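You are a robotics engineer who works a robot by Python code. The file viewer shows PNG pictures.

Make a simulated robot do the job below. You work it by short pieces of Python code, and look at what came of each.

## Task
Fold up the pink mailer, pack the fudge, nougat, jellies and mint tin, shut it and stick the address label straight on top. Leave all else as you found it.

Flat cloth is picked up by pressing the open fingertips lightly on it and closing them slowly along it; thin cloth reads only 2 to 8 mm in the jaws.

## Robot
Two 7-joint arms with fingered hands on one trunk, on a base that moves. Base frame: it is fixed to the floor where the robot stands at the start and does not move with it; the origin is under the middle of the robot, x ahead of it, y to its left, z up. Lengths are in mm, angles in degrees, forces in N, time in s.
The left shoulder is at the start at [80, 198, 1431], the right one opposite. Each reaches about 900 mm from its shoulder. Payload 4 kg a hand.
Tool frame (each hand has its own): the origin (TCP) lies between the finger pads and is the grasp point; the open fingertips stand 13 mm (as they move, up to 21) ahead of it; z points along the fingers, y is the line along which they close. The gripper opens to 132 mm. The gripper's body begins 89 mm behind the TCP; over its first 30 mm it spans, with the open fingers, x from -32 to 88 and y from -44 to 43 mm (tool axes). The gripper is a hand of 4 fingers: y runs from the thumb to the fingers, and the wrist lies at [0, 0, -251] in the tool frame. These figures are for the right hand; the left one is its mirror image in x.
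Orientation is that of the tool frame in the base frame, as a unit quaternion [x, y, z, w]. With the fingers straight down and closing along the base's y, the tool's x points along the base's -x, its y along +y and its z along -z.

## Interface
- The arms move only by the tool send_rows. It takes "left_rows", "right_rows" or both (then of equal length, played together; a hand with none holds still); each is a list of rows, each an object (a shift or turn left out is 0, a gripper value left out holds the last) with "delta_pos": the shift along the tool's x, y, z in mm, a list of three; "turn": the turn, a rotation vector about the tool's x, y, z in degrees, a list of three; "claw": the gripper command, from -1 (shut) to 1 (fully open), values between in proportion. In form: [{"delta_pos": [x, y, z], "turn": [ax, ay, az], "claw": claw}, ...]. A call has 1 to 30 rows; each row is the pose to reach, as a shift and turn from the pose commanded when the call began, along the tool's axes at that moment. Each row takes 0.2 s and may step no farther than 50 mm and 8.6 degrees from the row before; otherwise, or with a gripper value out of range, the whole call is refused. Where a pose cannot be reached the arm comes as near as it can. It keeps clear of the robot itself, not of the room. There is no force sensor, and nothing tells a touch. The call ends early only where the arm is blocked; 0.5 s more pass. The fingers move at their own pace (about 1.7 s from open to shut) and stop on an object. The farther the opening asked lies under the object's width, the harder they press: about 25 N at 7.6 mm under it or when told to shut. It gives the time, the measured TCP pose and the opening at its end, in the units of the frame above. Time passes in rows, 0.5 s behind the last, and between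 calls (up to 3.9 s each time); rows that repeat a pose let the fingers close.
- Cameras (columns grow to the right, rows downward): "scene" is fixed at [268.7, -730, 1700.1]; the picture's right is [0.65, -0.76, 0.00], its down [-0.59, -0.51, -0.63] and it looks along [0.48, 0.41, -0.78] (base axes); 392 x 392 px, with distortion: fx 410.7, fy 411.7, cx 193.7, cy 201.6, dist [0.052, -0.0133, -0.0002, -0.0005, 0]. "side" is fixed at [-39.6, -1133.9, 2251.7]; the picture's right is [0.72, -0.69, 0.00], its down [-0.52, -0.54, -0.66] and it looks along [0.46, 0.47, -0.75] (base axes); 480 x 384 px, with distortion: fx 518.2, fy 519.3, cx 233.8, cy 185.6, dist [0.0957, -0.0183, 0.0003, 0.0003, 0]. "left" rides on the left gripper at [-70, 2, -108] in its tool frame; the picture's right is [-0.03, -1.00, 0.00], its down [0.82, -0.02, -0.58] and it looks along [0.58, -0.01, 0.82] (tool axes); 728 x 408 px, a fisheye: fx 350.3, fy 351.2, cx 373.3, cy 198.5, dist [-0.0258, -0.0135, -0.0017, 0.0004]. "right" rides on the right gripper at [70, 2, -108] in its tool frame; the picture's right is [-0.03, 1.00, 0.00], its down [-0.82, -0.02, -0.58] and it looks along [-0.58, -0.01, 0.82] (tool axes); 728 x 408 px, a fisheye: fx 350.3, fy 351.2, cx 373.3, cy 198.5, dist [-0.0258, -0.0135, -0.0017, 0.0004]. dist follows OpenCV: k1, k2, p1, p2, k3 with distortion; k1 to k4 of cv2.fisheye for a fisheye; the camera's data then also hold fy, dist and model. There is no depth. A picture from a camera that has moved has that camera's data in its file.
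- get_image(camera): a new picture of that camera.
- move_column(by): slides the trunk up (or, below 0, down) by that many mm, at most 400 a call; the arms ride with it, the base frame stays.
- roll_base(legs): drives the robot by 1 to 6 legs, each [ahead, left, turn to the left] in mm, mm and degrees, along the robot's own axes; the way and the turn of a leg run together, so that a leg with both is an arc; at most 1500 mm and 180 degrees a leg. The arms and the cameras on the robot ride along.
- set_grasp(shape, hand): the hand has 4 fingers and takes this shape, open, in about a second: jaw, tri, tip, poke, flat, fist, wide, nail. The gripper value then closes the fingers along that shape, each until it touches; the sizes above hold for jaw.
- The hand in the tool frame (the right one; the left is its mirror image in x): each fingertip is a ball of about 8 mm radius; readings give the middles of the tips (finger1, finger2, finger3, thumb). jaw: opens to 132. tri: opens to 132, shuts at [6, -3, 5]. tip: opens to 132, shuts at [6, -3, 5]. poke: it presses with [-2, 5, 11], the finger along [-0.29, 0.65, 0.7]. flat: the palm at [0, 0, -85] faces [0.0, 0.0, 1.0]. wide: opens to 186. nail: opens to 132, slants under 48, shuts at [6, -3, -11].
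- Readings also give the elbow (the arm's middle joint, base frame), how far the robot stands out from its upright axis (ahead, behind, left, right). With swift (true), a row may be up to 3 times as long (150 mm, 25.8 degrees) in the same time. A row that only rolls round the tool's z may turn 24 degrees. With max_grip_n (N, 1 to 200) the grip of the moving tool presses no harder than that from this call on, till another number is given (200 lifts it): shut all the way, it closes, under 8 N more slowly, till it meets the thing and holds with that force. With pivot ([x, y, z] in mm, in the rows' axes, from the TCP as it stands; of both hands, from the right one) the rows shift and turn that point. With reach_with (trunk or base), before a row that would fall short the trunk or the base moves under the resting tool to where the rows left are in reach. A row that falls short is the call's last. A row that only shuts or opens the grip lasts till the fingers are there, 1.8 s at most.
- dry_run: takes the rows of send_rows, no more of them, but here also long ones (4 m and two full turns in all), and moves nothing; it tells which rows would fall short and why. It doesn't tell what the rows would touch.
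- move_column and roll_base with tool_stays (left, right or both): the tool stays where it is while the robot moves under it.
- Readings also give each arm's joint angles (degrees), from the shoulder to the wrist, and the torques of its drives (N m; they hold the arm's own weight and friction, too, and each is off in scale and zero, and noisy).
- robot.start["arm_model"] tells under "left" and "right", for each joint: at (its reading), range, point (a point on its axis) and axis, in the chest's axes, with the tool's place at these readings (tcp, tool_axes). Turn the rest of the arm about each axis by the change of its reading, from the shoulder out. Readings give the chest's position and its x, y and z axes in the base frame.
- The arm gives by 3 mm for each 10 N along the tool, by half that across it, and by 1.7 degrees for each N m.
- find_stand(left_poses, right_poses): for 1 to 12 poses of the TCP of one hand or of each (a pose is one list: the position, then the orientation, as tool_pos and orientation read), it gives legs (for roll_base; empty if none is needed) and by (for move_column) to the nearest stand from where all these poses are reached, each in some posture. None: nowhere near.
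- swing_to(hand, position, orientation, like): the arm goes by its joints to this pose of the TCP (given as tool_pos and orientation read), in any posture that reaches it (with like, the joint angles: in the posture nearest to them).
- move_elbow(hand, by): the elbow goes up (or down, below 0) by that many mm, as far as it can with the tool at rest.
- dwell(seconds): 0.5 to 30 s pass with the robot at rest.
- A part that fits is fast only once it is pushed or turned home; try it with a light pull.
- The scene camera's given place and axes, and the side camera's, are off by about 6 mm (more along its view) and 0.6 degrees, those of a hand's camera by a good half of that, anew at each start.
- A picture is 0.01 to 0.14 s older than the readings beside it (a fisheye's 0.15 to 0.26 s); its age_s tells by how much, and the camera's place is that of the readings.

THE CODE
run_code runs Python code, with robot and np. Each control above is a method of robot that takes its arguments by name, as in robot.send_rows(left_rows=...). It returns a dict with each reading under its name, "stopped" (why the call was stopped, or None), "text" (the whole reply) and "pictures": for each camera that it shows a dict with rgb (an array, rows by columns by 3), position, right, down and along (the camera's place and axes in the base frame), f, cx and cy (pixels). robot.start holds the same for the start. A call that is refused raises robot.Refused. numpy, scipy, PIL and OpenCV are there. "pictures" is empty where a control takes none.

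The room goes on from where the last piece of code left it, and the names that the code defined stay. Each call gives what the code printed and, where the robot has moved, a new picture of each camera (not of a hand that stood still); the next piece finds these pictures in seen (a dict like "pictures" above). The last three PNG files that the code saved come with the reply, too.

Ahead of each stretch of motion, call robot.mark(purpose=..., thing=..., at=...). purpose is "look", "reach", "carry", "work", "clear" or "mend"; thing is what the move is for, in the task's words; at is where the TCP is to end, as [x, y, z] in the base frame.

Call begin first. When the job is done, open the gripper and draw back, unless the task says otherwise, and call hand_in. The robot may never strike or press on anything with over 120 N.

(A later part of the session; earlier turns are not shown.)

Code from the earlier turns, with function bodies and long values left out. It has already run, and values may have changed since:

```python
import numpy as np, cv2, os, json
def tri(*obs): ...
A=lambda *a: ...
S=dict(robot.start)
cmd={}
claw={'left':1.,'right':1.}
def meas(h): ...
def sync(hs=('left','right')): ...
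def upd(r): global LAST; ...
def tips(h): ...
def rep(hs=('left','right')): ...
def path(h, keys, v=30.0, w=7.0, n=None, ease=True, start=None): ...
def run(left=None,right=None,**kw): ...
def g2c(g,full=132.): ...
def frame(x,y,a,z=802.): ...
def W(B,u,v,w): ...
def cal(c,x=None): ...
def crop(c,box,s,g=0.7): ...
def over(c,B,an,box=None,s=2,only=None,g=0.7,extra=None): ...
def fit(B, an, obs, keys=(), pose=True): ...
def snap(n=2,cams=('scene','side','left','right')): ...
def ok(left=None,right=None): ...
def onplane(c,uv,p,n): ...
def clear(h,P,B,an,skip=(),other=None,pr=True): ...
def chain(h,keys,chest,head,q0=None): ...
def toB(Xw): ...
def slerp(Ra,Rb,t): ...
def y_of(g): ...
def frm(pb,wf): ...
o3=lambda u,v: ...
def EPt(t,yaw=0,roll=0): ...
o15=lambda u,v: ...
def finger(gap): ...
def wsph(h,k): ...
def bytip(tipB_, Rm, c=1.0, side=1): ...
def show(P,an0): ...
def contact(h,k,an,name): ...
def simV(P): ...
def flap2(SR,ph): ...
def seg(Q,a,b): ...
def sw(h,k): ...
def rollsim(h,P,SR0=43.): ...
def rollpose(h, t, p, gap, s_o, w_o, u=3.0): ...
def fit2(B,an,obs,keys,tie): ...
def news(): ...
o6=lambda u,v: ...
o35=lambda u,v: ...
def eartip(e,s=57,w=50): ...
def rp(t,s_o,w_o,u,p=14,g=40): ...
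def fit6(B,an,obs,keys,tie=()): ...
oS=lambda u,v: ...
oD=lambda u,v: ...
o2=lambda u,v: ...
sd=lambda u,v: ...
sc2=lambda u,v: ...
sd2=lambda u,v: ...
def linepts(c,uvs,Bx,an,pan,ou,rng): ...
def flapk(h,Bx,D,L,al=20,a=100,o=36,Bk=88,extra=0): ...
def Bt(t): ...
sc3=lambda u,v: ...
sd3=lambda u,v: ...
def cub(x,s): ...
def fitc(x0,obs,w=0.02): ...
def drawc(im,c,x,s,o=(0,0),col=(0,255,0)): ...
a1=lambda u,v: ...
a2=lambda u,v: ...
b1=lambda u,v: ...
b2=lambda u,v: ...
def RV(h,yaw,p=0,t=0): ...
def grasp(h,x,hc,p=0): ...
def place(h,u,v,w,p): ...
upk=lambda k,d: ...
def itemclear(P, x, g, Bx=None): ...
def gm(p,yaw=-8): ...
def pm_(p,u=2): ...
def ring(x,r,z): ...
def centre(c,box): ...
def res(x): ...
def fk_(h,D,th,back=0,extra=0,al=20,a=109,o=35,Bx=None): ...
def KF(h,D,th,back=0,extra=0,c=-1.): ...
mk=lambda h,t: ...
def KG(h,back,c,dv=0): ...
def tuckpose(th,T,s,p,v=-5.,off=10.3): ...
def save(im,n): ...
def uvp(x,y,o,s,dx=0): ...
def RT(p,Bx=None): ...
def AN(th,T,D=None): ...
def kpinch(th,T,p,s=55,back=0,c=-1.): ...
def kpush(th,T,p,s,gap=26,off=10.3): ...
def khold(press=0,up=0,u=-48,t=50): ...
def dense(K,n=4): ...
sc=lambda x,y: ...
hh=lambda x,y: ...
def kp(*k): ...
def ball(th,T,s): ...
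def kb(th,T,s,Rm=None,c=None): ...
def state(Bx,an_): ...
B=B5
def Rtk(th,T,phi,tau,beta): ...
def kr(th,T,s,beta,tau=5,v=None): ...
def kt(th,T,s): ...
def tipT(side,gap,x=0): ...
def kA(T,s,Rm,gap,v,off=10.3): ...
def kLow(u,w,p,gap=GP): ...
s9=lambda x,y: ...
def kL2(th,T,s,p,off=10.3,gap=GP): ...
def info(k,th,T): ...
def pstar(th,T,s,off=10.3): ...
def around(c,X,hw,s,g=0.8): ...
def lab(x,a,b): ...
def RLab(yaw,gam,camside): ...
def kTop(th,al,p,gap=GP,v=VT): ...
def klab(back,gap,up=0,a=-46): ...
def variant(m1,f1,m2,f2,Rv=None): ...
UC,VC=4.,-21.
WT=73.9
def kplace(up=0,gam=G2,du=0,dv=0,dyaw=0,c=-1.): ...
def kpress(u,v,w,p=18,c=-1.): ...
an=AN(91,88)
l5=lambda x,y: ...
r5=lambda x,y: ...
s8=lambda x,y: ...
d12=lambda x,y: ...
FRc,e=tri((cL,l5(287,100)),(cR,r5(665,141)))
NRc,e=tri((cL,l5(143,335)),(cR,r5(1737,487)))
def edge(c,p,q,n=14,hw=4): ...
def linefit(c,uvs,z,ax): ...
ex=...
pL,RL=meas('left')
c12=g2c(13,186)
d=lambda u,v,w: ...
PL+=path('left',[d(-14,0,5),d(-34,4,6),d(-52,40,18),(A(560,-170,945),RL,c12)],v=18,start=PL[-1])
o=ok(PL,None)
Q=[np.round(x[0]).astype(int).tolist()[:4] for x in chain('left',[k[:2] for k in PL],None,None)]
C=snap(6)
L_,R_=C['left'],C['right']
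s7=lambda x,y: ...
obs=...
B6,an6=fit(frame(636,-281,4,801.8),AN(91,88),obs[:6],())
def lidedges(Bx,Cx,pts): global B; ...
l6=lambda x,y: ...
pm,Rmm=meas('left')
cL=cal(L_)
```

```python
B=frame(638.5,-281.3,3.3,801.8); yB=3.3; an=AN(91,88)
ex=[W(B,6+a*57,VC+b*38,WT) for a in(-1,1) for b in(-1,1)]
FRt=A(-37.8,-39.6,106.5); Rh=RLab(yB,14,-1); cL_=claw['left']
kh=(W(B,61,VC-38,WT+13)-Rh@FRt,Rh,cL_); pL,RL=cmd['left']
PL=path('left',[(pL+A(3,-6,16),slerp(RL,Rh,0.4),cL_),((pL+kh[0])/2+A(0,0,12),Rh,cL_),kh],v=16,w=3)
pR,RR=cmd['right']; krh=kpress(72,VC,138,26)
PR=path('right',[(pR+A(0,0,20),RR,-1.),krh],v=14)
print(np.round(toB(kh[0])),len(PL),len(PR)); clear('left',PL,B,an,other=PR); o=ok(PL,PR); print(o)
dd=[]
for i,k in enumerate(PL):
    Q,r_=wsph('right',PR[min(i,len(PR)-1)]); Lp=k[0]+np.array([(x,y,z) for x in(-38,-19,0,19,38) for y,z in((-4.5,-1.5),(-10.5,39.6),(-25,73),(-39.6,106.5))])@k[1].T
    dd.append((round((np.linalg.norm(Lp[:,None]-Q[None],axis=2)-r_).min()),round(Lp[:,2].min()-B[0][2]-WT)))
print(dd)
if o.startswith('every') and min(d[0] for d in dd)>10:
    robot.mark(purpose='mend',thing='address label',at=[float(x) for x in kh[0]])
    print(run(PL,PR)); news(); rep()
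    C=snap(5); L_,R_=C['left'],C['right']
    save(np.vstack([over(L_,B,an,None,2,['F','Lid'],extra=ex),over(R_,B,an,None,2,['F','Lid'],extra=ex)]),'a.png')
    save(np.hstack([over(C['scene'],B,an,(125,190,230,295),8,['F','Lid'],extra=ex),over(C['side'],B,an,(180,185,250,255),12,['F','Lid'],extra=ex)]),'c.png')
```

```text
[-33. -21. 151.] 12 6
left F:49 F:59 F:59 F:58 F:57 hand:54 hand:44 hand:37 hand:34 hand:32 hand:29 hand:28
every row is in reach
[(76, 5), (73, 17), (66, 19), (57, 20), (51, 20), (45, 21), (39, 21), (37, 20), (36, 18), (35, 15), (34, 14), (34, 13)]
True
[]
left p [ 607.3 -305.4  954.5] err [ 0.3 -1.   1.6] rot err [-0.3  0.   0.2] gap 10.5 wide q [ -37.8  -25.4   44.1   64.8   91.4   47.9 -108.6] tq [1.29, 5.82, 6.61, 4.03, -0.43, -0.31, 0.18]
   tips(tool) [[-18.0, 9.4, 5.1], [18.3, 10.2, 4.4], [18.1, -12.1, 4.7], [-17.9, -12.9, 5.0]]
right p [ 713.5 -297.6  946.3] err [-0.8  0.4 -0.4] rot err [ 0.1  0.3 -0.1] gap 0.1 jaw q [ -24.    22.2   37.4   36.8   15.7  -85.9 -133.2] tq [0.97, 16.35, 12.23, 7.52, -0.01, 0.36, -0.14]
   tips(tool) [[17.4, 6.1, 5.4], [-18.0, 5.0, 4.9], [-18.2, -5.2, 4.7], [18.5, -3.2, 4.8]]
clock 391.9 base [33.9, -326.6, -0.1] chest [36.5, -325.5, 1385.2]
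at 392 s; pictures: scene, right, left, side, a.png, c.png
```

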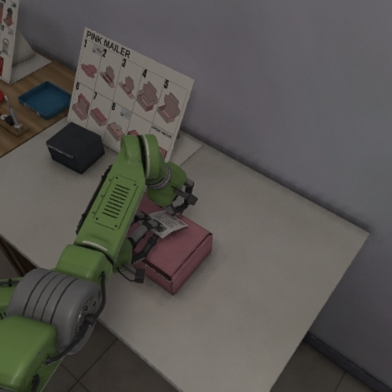

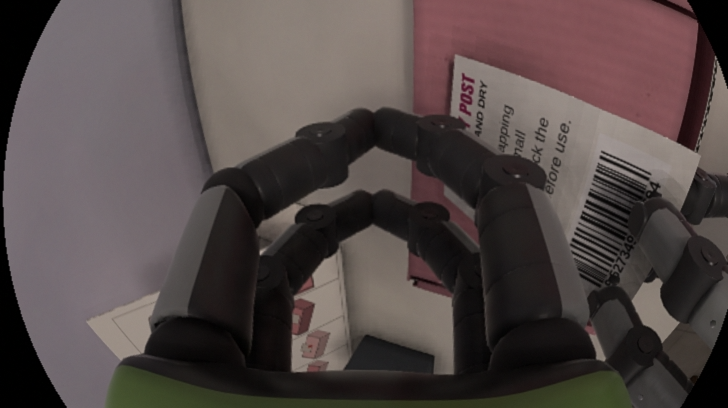

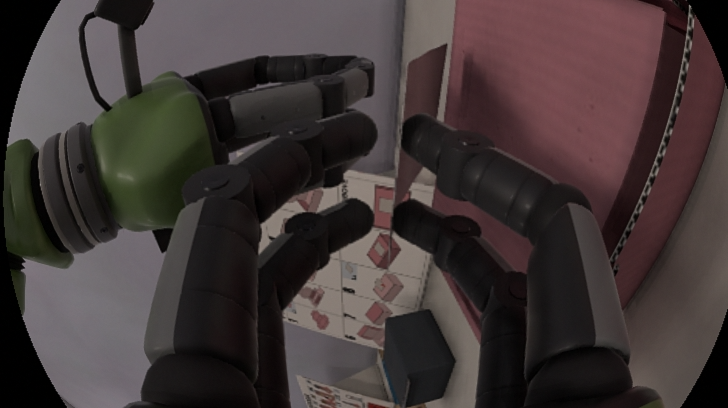

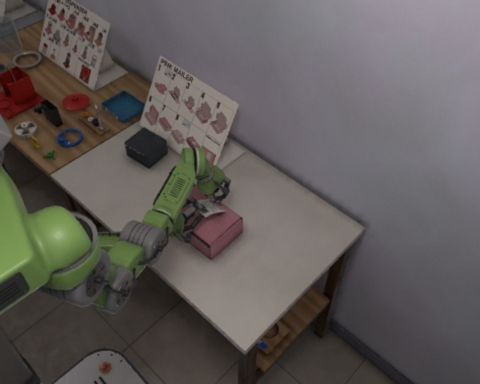

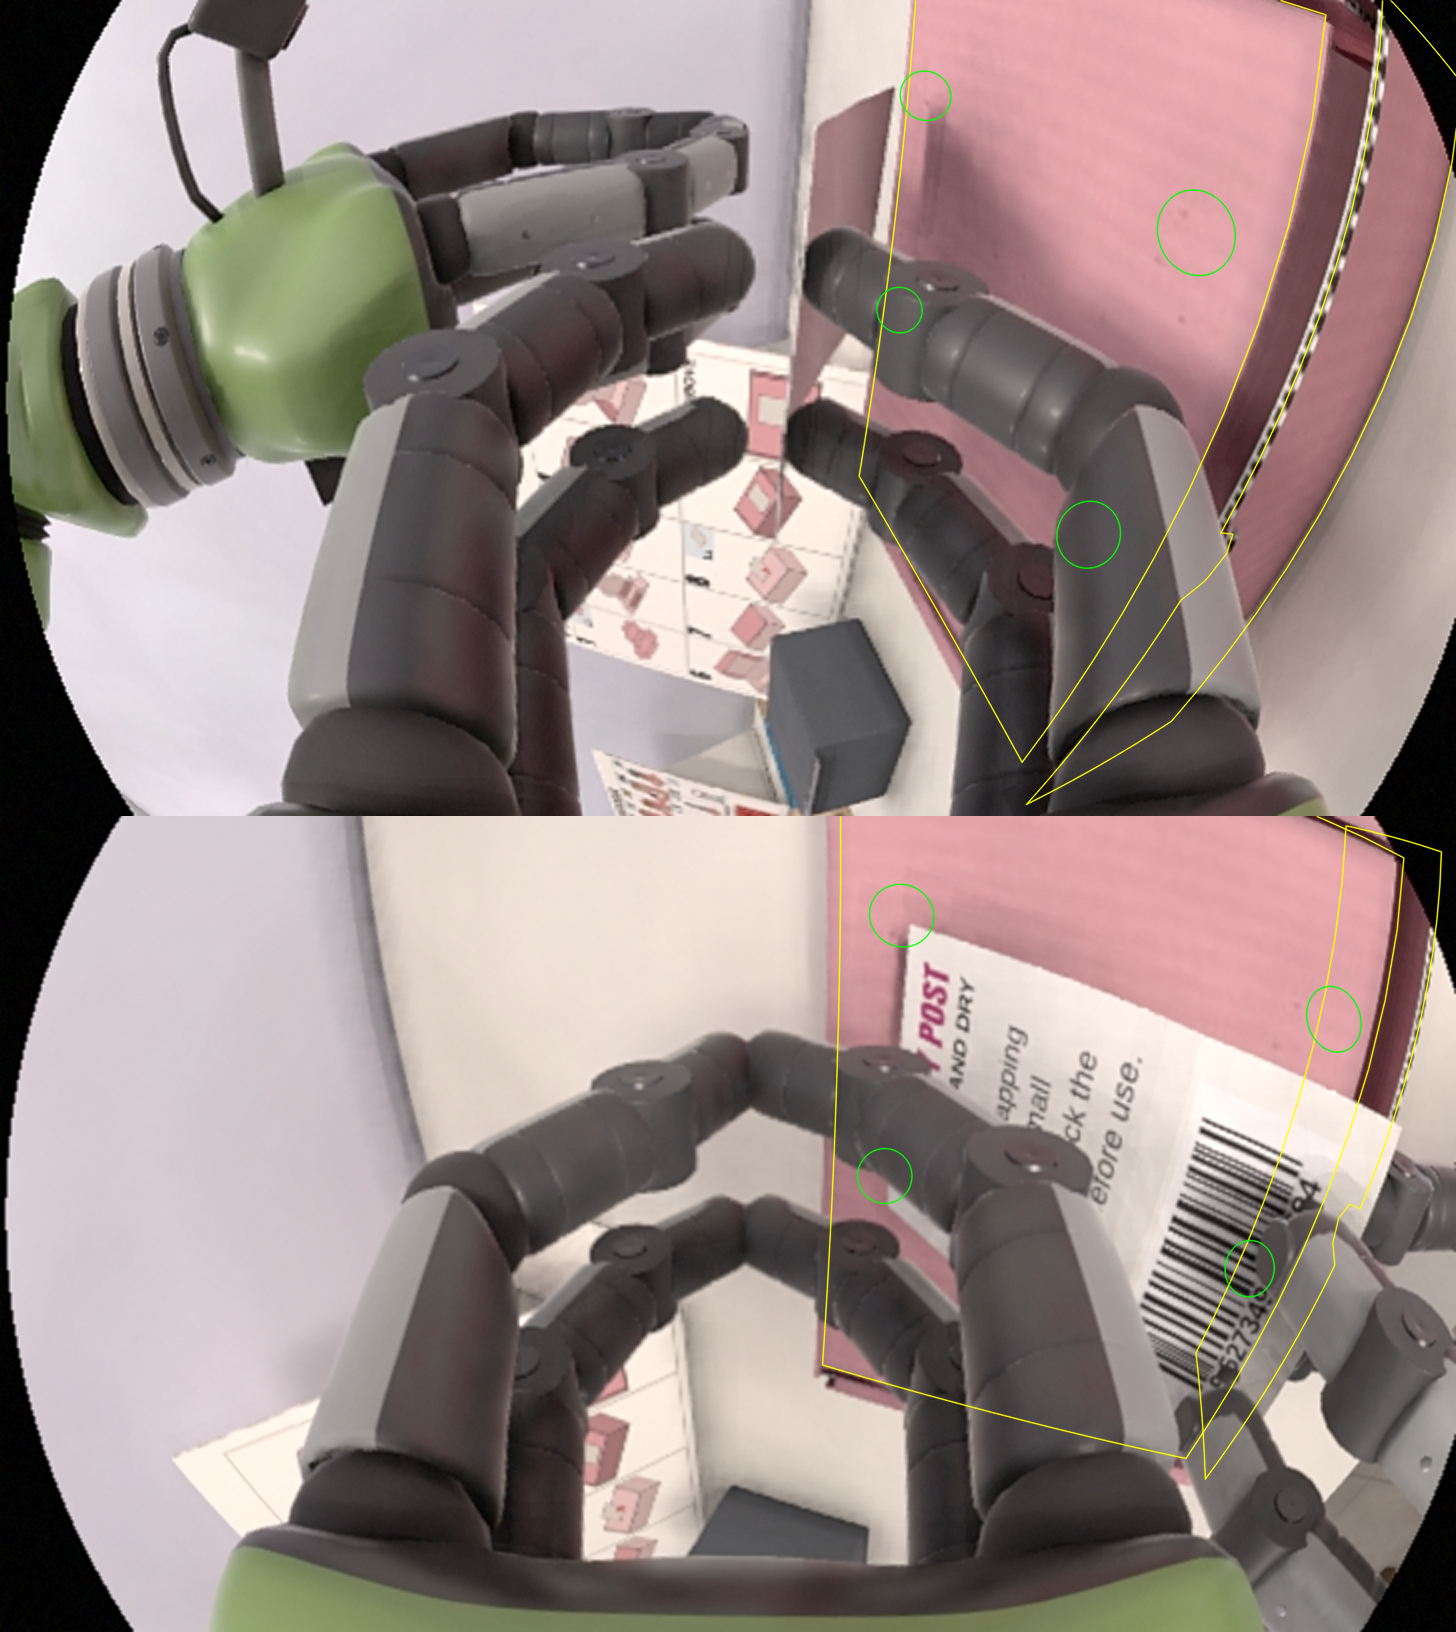

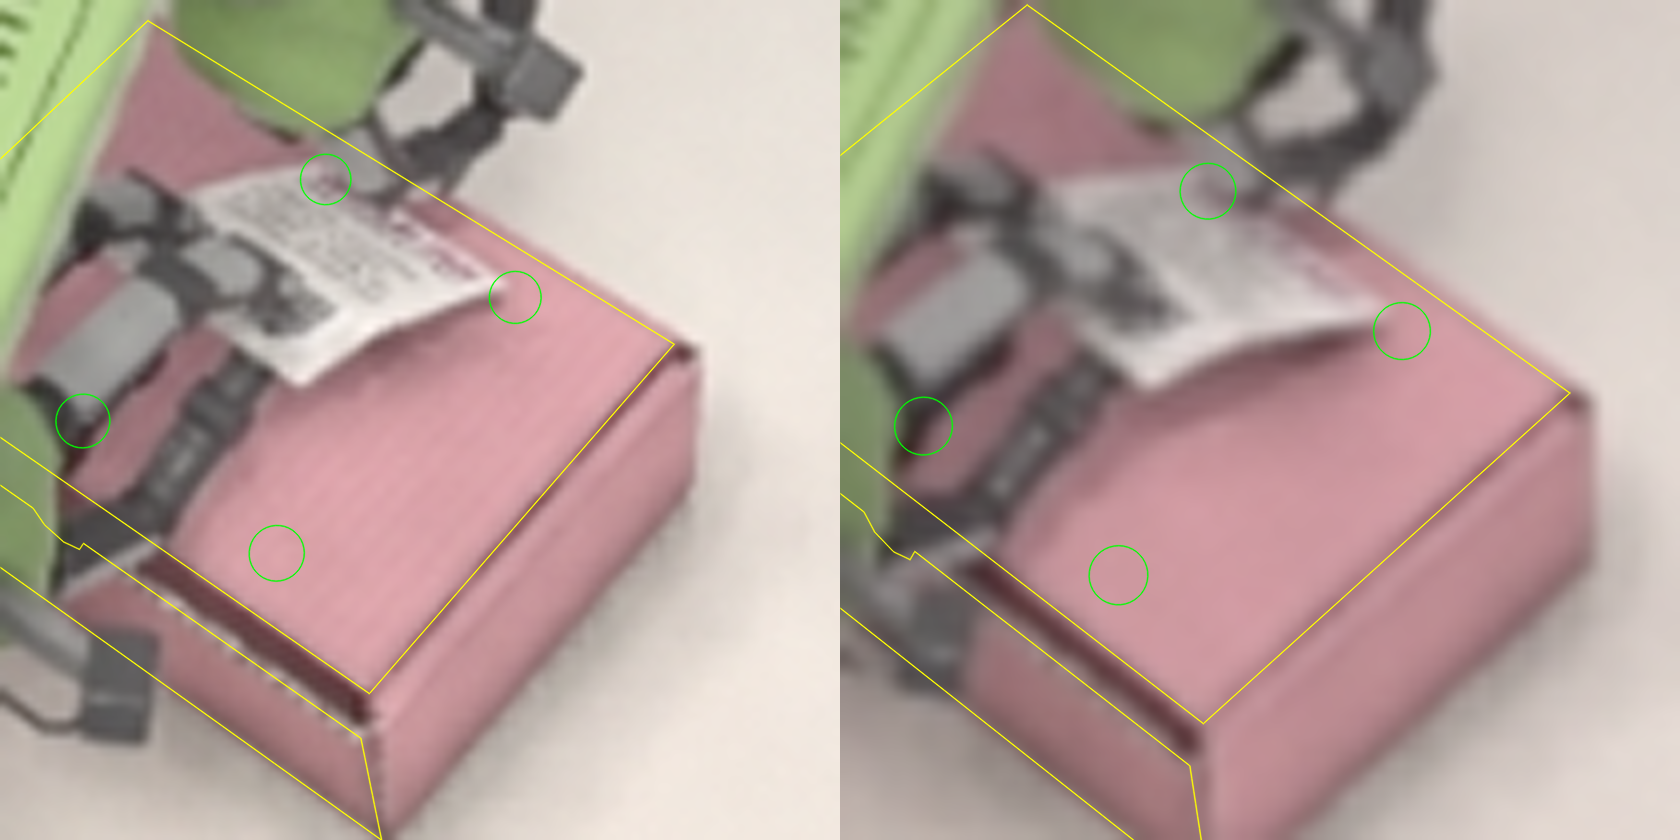

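```python
cL,cR,cS,cD=cal(L_),cal(R_),cal(C['scene']),cal(C['side'])
FRc,e=tri((cL,hh(894,87)),(cR,hh(910,926))); print('far right',np.round(toB(FRc),1),e)
NRc,e=tri((cR,hh(1401,1128)),(cS,s8(303,388)),(cD,d12(1152,390))); print('near right',np.round(toB(NRc),1),e)
pm,Rmm=meas('left')
NLc=onplane(cL,hh(778,544),NRc,Rmm[:,2]); print('near left',np.round(toB(NLc),1))
print('label far edge  ',linefit(R_,edge(R_,hh(909,938),hh(902,1040)),FRc[2],0))
print('label near edge ',linefit(R_,edge(R_,hh(1397,1136),hh(1360,1215),8),NRc[2],0))
print('lid back edge   ',linefit(R_,edge(R_,hh(828,830),hh(826,1020))+edge(R_,hh(823,1140),hh(821,1200),4)+edge(R_,hh(817,1310),hh(816,1360),4),B[0][2]+73,0))
print('lid front edge  ',linefit(R_,edge(R_,hh(1395,880),hh(1365,1070)),B[0][2]+72,0))
print('lid front edge L',linefit(L_,edge(L_,hh(1330,40),hh(1225,420),hw=7),B[0][2]+72,0))
print('lid back edge L ',linefit(L_,edge(L_,hh(911,5),hh(890,220),hw=2.5),B[0][2]+73,0))
print('TCP',np.round(toB(pm),1),'tips',np.round(toB(tips('left')),1).tolist())
save(np.hstack([crop(L_,(370,30,470,290),5,0.55),cv2.resize(crop(R_,(440,40,720,300),5,0.7),(1400,1300))]),'b.png')
```

```text
far right [ 57.5 -60.7  87.9] [2.1, 2.7]
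near right [-37.4 -62.5 146.8] [4.3, 0.4, 0.2]
near left [-37.4  13.1 147.4]
label far edge   pos 58.0 slope 0.75 deg rms 0.08 span -56..-31
label near edge  pos -38.1 slope -0.19 deg rms 0.09 span -60..-45
lid back edge    pos 82.8 slope -0.20 deg rms 0.25 span -79..104
lid front edge   pos -64.2 slope -0.09 deg rms 0.08 span -100..-49
lid front edge L pos -70.5 slope 0.62 deg rms 0.04 span -103..-30
lid back edge L  pos 80.6 slope 0.67 deg rms 0.31 span -87..-10
TCP [-32.5 -22.3 152.7] tips [[-25.2, -40.2, 160.7], [-25.9, -3.9, 161.4], [-31.0, -4.2, 139.7], [-30.8, -40.2, 139.1]]
at 392 s; pictures: b.png
```

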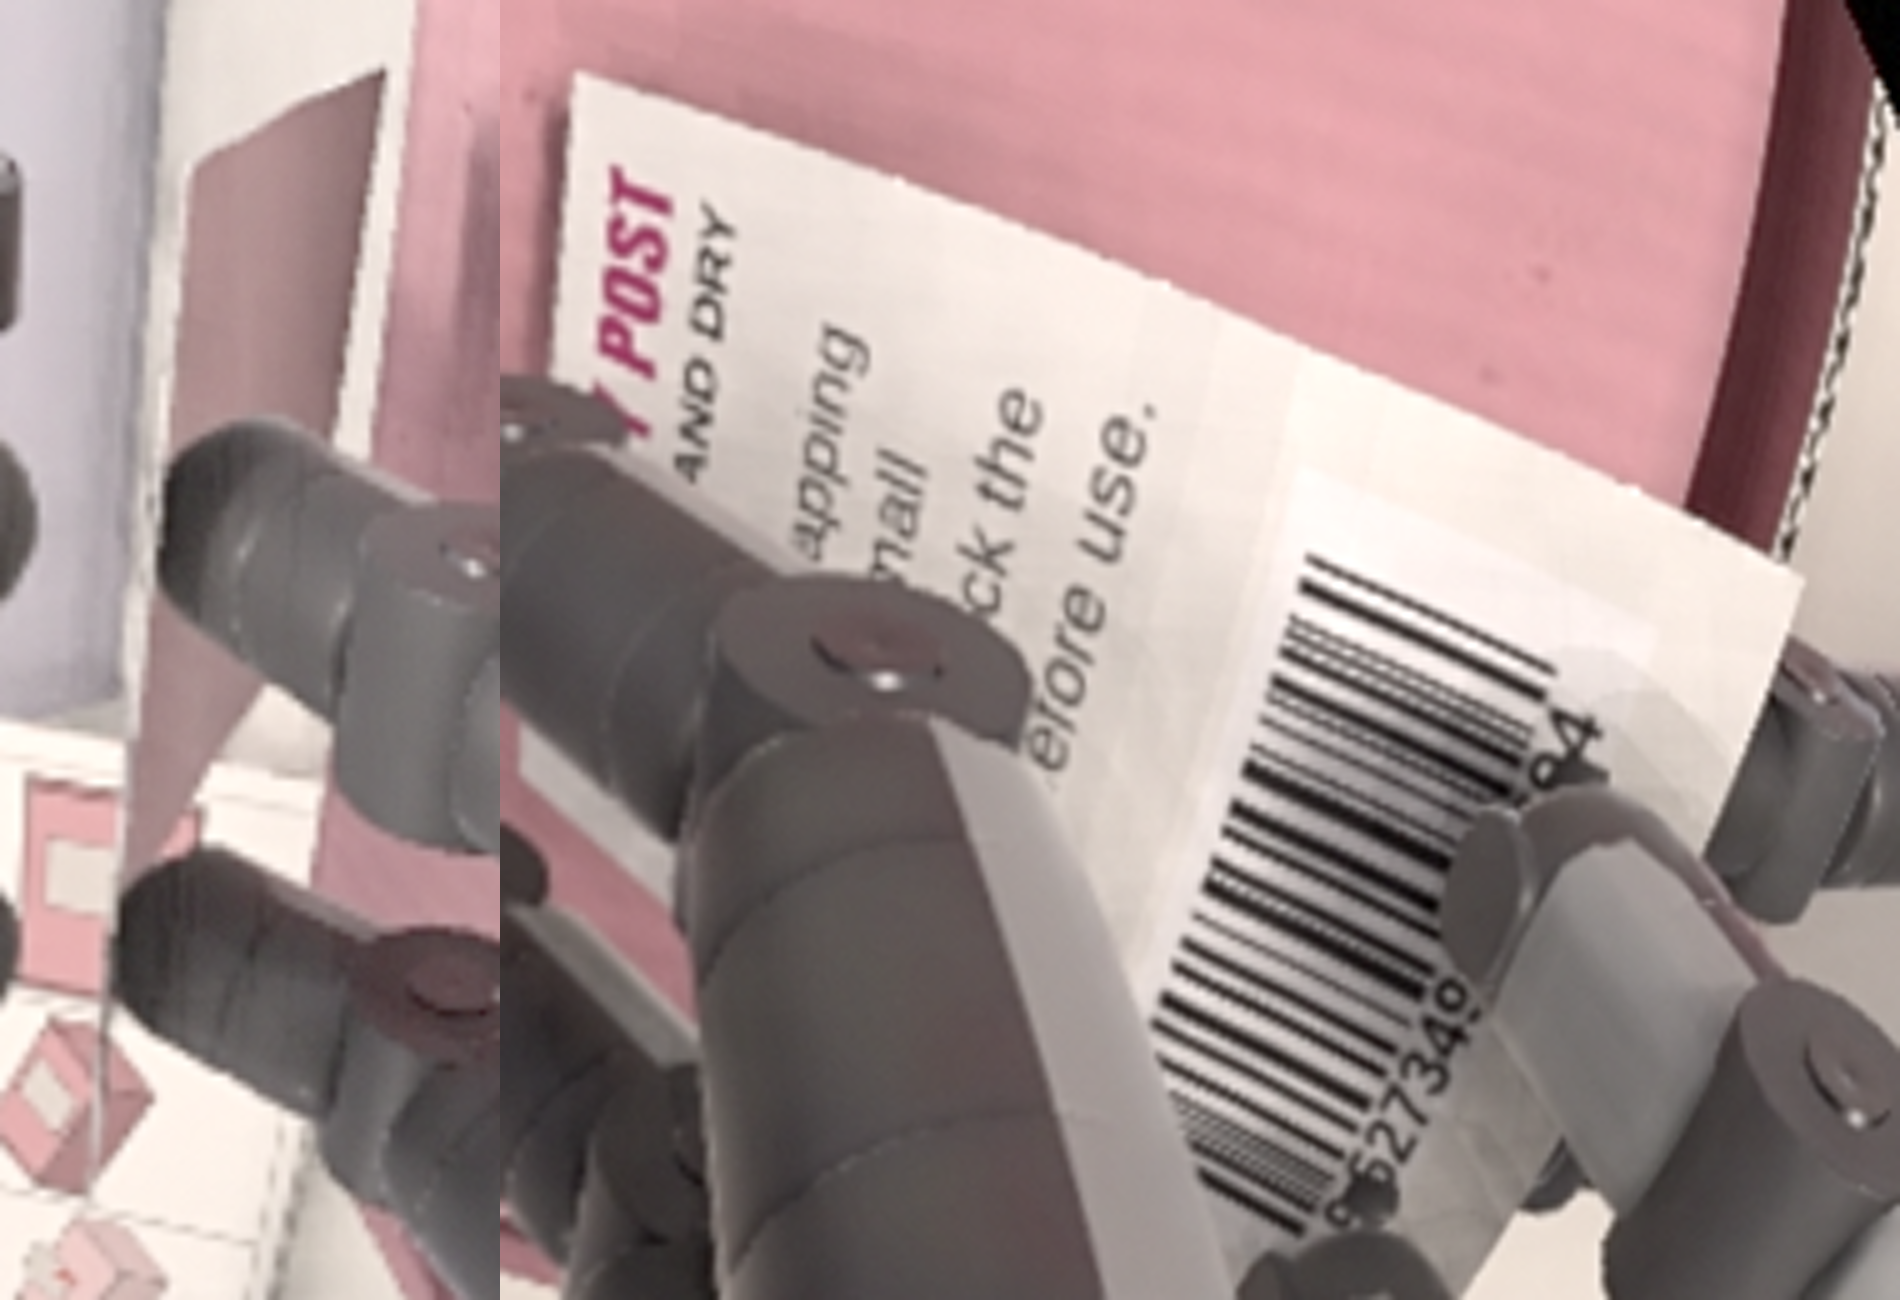

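```python
sync(); pL,RL=cmd['left']
def kl(u,w,g): return (W(B,u,-19.8,w),RLab(yB,g,-1),cL_)
KL=[kl(-28.5,142,14),kl(-31,132,15),kl(-36.5,121,16.3),kl(-40.5,112.5,17)]
PL=path('left',KL,v=6,w=2); kr1=kpress(38,VC,106,24)
PR=path('right',[kpress(66,VC,124,25),kr1],v=10,n=len(PL))
clear('left',PL,B,an,other=PR); o=ok(PL,PR); print(len(PL),o)
if o.startswith('every'):
    robot.mark(purpose='carry',thing='address label',at=[float(x) for x in KL[-1][0]])
    print(run(PL,PR)); news(); rep()
    C=snap(4); L_,R_=C['left'],C['right']
    save(np.vstack([over(L_,B,an,None,2,['F','Lid'],extra=ex),over(R_,B,an,None,2,['F','Lid'],extra=ex)]),'a.png')
```

```text
left hand:26 hand:22 hand:19 hand:18 hand:17 hand:15 hand:13 hand:10 F:10
9 every row is in reach
True
[]
left p [ 599.8 -303.6  912.8] err [ 0.6 -0.2 -1.5] rot err [ 0.3 -0.1 -0.4] gap 10.5 wide q [ -37.9  -23.8   40.9   61.8   90.6   46.4 -104.8] tq [0.87, 6.25, 6.19, 4.19, -0.33, -0.18, 0.15]
   tips(tool) [[-18.0, 9.4, 5.1], [18.3, 10.2, 4.4], [18.1, -12.1, 4.7], [-17.9, -12.9, 5.0]]
right p [ 680.2 -300.7  915.1] err [-0.4 -0.8  0.5] rot err [-0.1 -0.6 -0.1] gap 0.1 jaw q [ -25.2   15.    39.7   40.5   15.4  -85.9 -131.9] tq [0.87, 15.22, 11.99, 7.2, -0.04, 0.24, -0.06]
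   tips(tool) [[17.4, 6.1, 5.4], [-18.0, 5.0, 4.9], [-18.2, -5.2, 4.7], [18.5, -3.2, 4.8]]
clock 394.0 base [33.9, -326.6, -0.1] chest [36.0, -325.6, 1385.3]
at 394 s; pictures: scene, right, left, side, a.png
```

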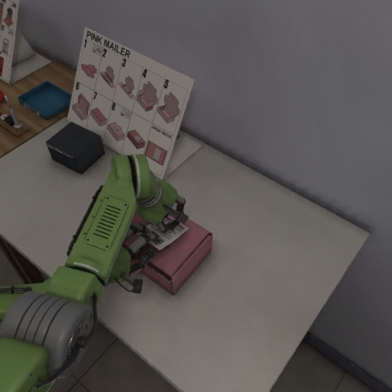

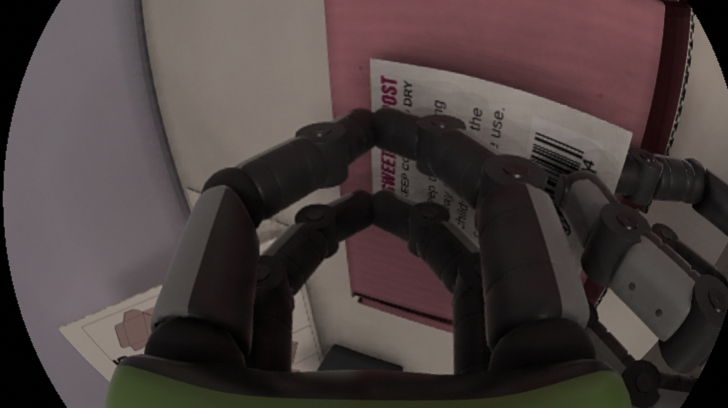

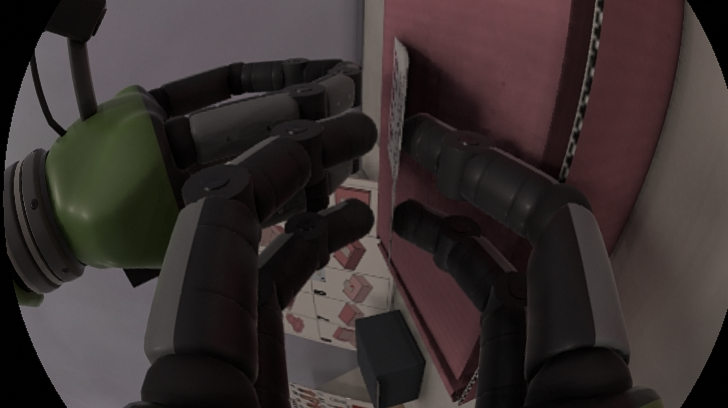

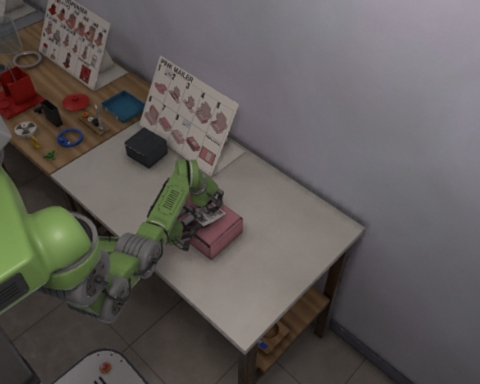

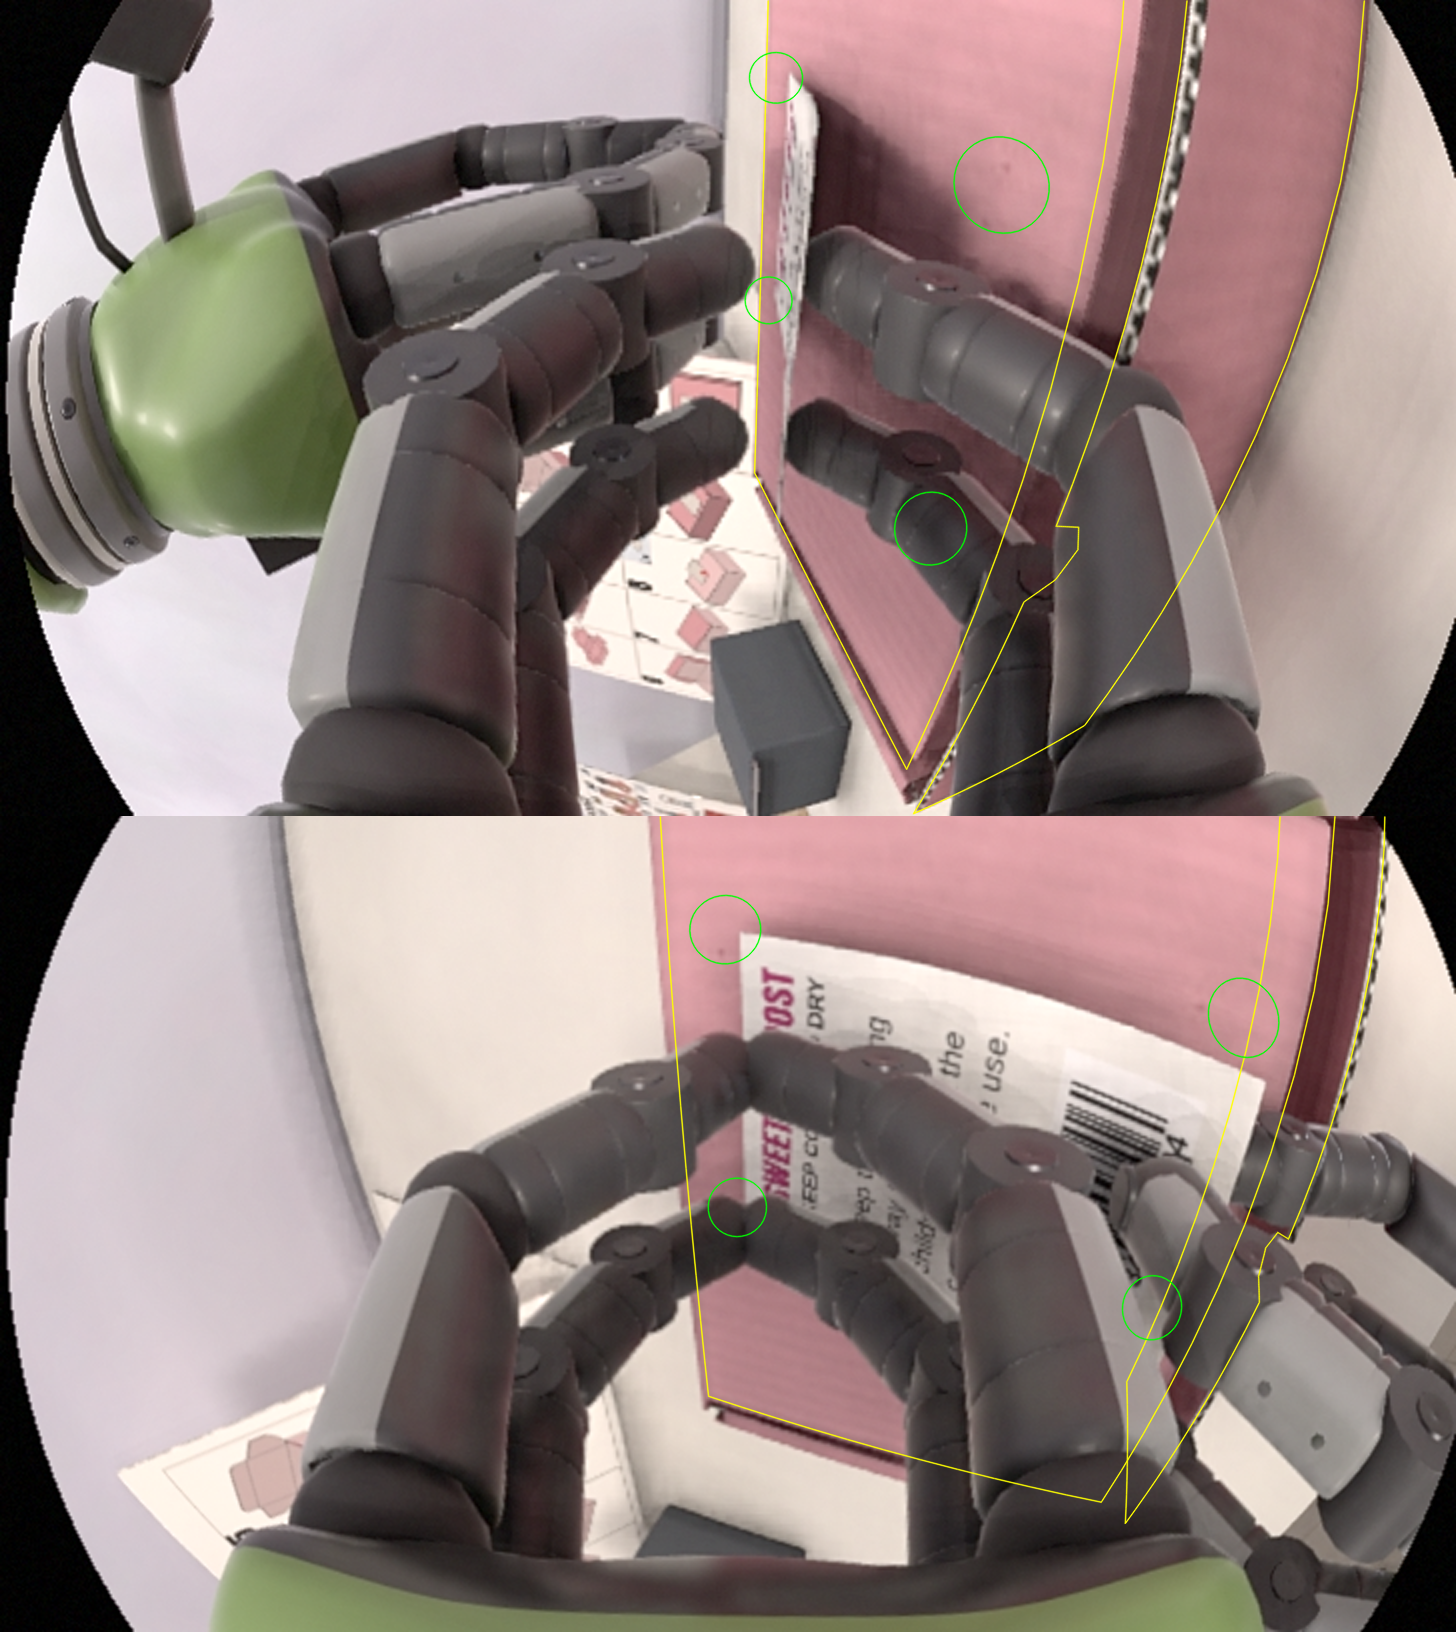

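```python
pL,RL=cmd['left']; kL=(pL+B[1]@A(3.5,0,0.5),RL,cL_)
kr2=kpress(43,VC,72.5,14)
PR=path('right',[kpress(43,VC,94,16),kr2],v=5,w=3); PL=path('left',[kL],n=3)
c_=clear('right',PR,B,an,skip=('Lid','Tk'),other=PL); o=ok(PL,PR); print(len(PR),o,np.round(chain('right',[kr2[:2]],None,None)[0][0]))
if o.startswith('every') and min(int(x.split(':')[1]) for x in c_ if x.startswith('hand'))>=4:
    robot.mark(purpose='work',thing='address label',at=[float(x) for x in kr2[0]])
    print(run(PL,PR)); news(); rep(); print(np.round(toB(tips('right')),1).tolist())
    C=snap(4); L_,R_=C['left'],C['right']
    save(np.vstack([over(L_,B,an,None,2,['F','Lid'],extra=ex),over(R_,B,an,None,2,['F','Lid'],extra=ex)]),'a.png')
```

```text
right hand:9 hand:11 hand:12 hand:13 hand:12 hand:11 hand:10 hand:10 hand:9
9 every row is in reach [ -23.   34.   24.   26.   20.  -85. -135.]
True
[]
left p [ 603.1 -303.8  914.4] err [ 0.4 -0.6 -0.4] rot err [ 0.2 -0.2 -0.2] gap 10.6 wide q [ -37.3  -23.1   40.8   61.2   90.9   45.8 -104.9] tq [0.62, 6.32, 7.0, 4.77, -0.31, -0.5, 0.11]
   tips(tool) [[-18.0, 9.4, 5.1], [18.3, 10.2, 4.4], [17.8, -14.6, 4.4], [-17.0, -14.0, 4.7]]
right p [ 688.  -299.4  886.9] err [1.2 0.2 6.4] rot err [-0.1 -0.7 -0.1] gap 0.1 jaw q [ -23.2   32.6   27.2   25.9   19.4  -85.4 -134.1] tq [0.28, 12.43, 7.2, 3.71, 0.5, 0.49, -0.09]
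   tips(tool) [[18.2, 5.5, 4.0], [-18.3, 4.1, 4.4], [-18.2, -5.2, 4.7], [18.1, -4.7, 4.7]]
clock 396.2 base [33.9, -326.7, -0.1] chest [34.9, -325.3, 1385.2]
[[44.1, -39.1, 79.9], [45.5, -2.6, 79.7], [54.6, -2.7, 81.8], [54.1, -39.0, 81.8]]
at 396 s; pictures: scene, right, left, side, a.png
```

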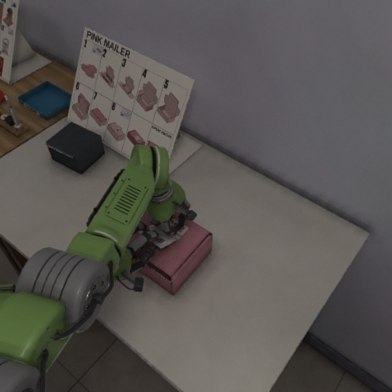

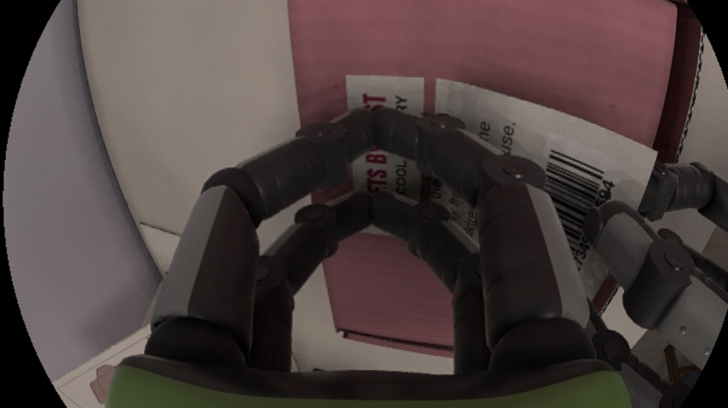

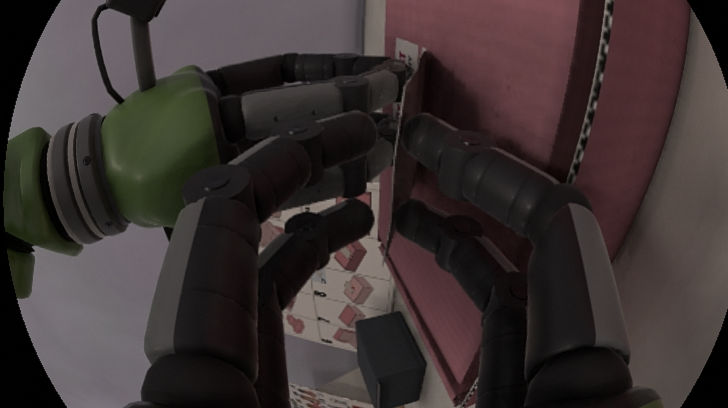

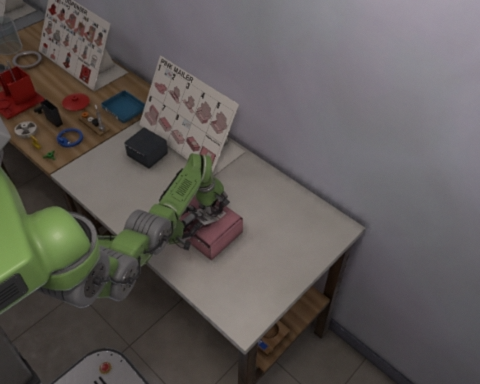

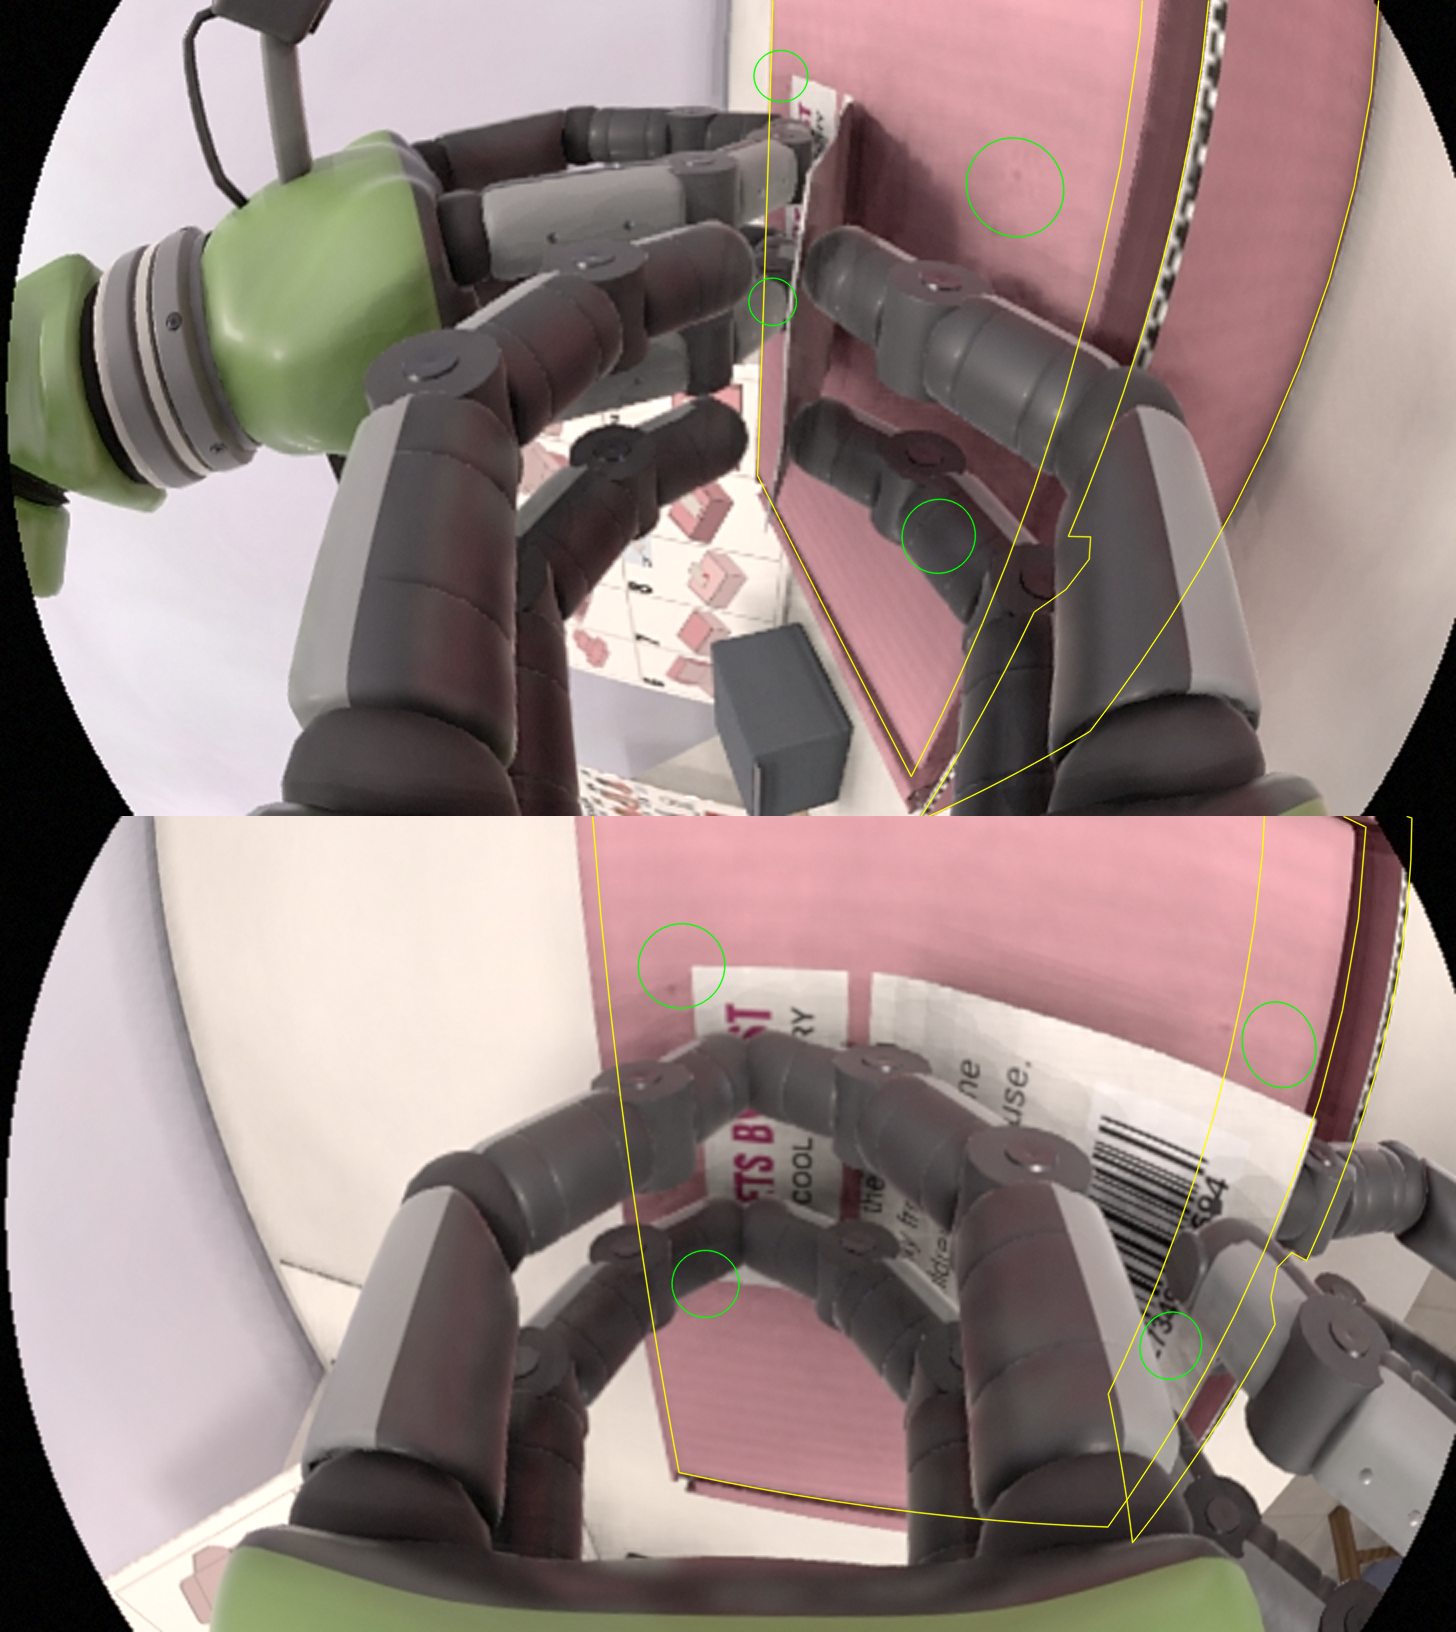

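```python
pL,RL=cmd['left']; kL=(pL+B[1]@A(-10,0,-0.5),RL,cL_)
robot.mark(purpose='clear',thing='address label',at=[float(x) for x in kL[0]])
print(run(path('left',[kL],v=3),None)); news(); rep()
C=snap(4); L_,R_=C['left'],C['right']
save(np.vstack([over(L_,B,an,None,2,['F','Lid'],extra=ex),over(R_,B,an,None,2,['F','Lid'],extra=ex)]),'a.png')
```

```text
True
[]
left p [ 594.4 -304.9  912.2] err [ 1.7 -1.1 -2.1] rot err [ 0.2 -0.3 -0.3] gap 10.5 wide q [ -38.2  -24.4   40.9   62.2   90.1   46.7 -104.3] tq [-1.1, 4.35, 6.75, 4.79, -0.44, -0.28, 0.1]
   tips(tool) [[-18.0, 9.4, 5.1], [18.3, 10.2, 4.4], [18.4, -15.8, 7.0], [-17.9, -16.7, 5.6]]
right p [ 688.2 -299.4  886.9] err [1.4 0.2 6.4] rot err [-0.1 -0.6 -0. ] gap 0.1 jaw q [ -23.3   32.4   27.5   26.    19.5  -85.7 -134. ] tq [0.7, 12.45, 7.31, 3.92, 0.2, 0.77, -0.12]
   tips(tool) [[18.2, 5.5, 4.0], [-18.3, 4.1, 4.4], [-18.2, -5.2, 4.7], [18.1, -4.7, 4.7]]
clock 397.6 base [34.0, -326.6, -0.1] chest [36.7, -326.4, 1383.6]
at 398 s; pictures: scene, left, side, a.png
```

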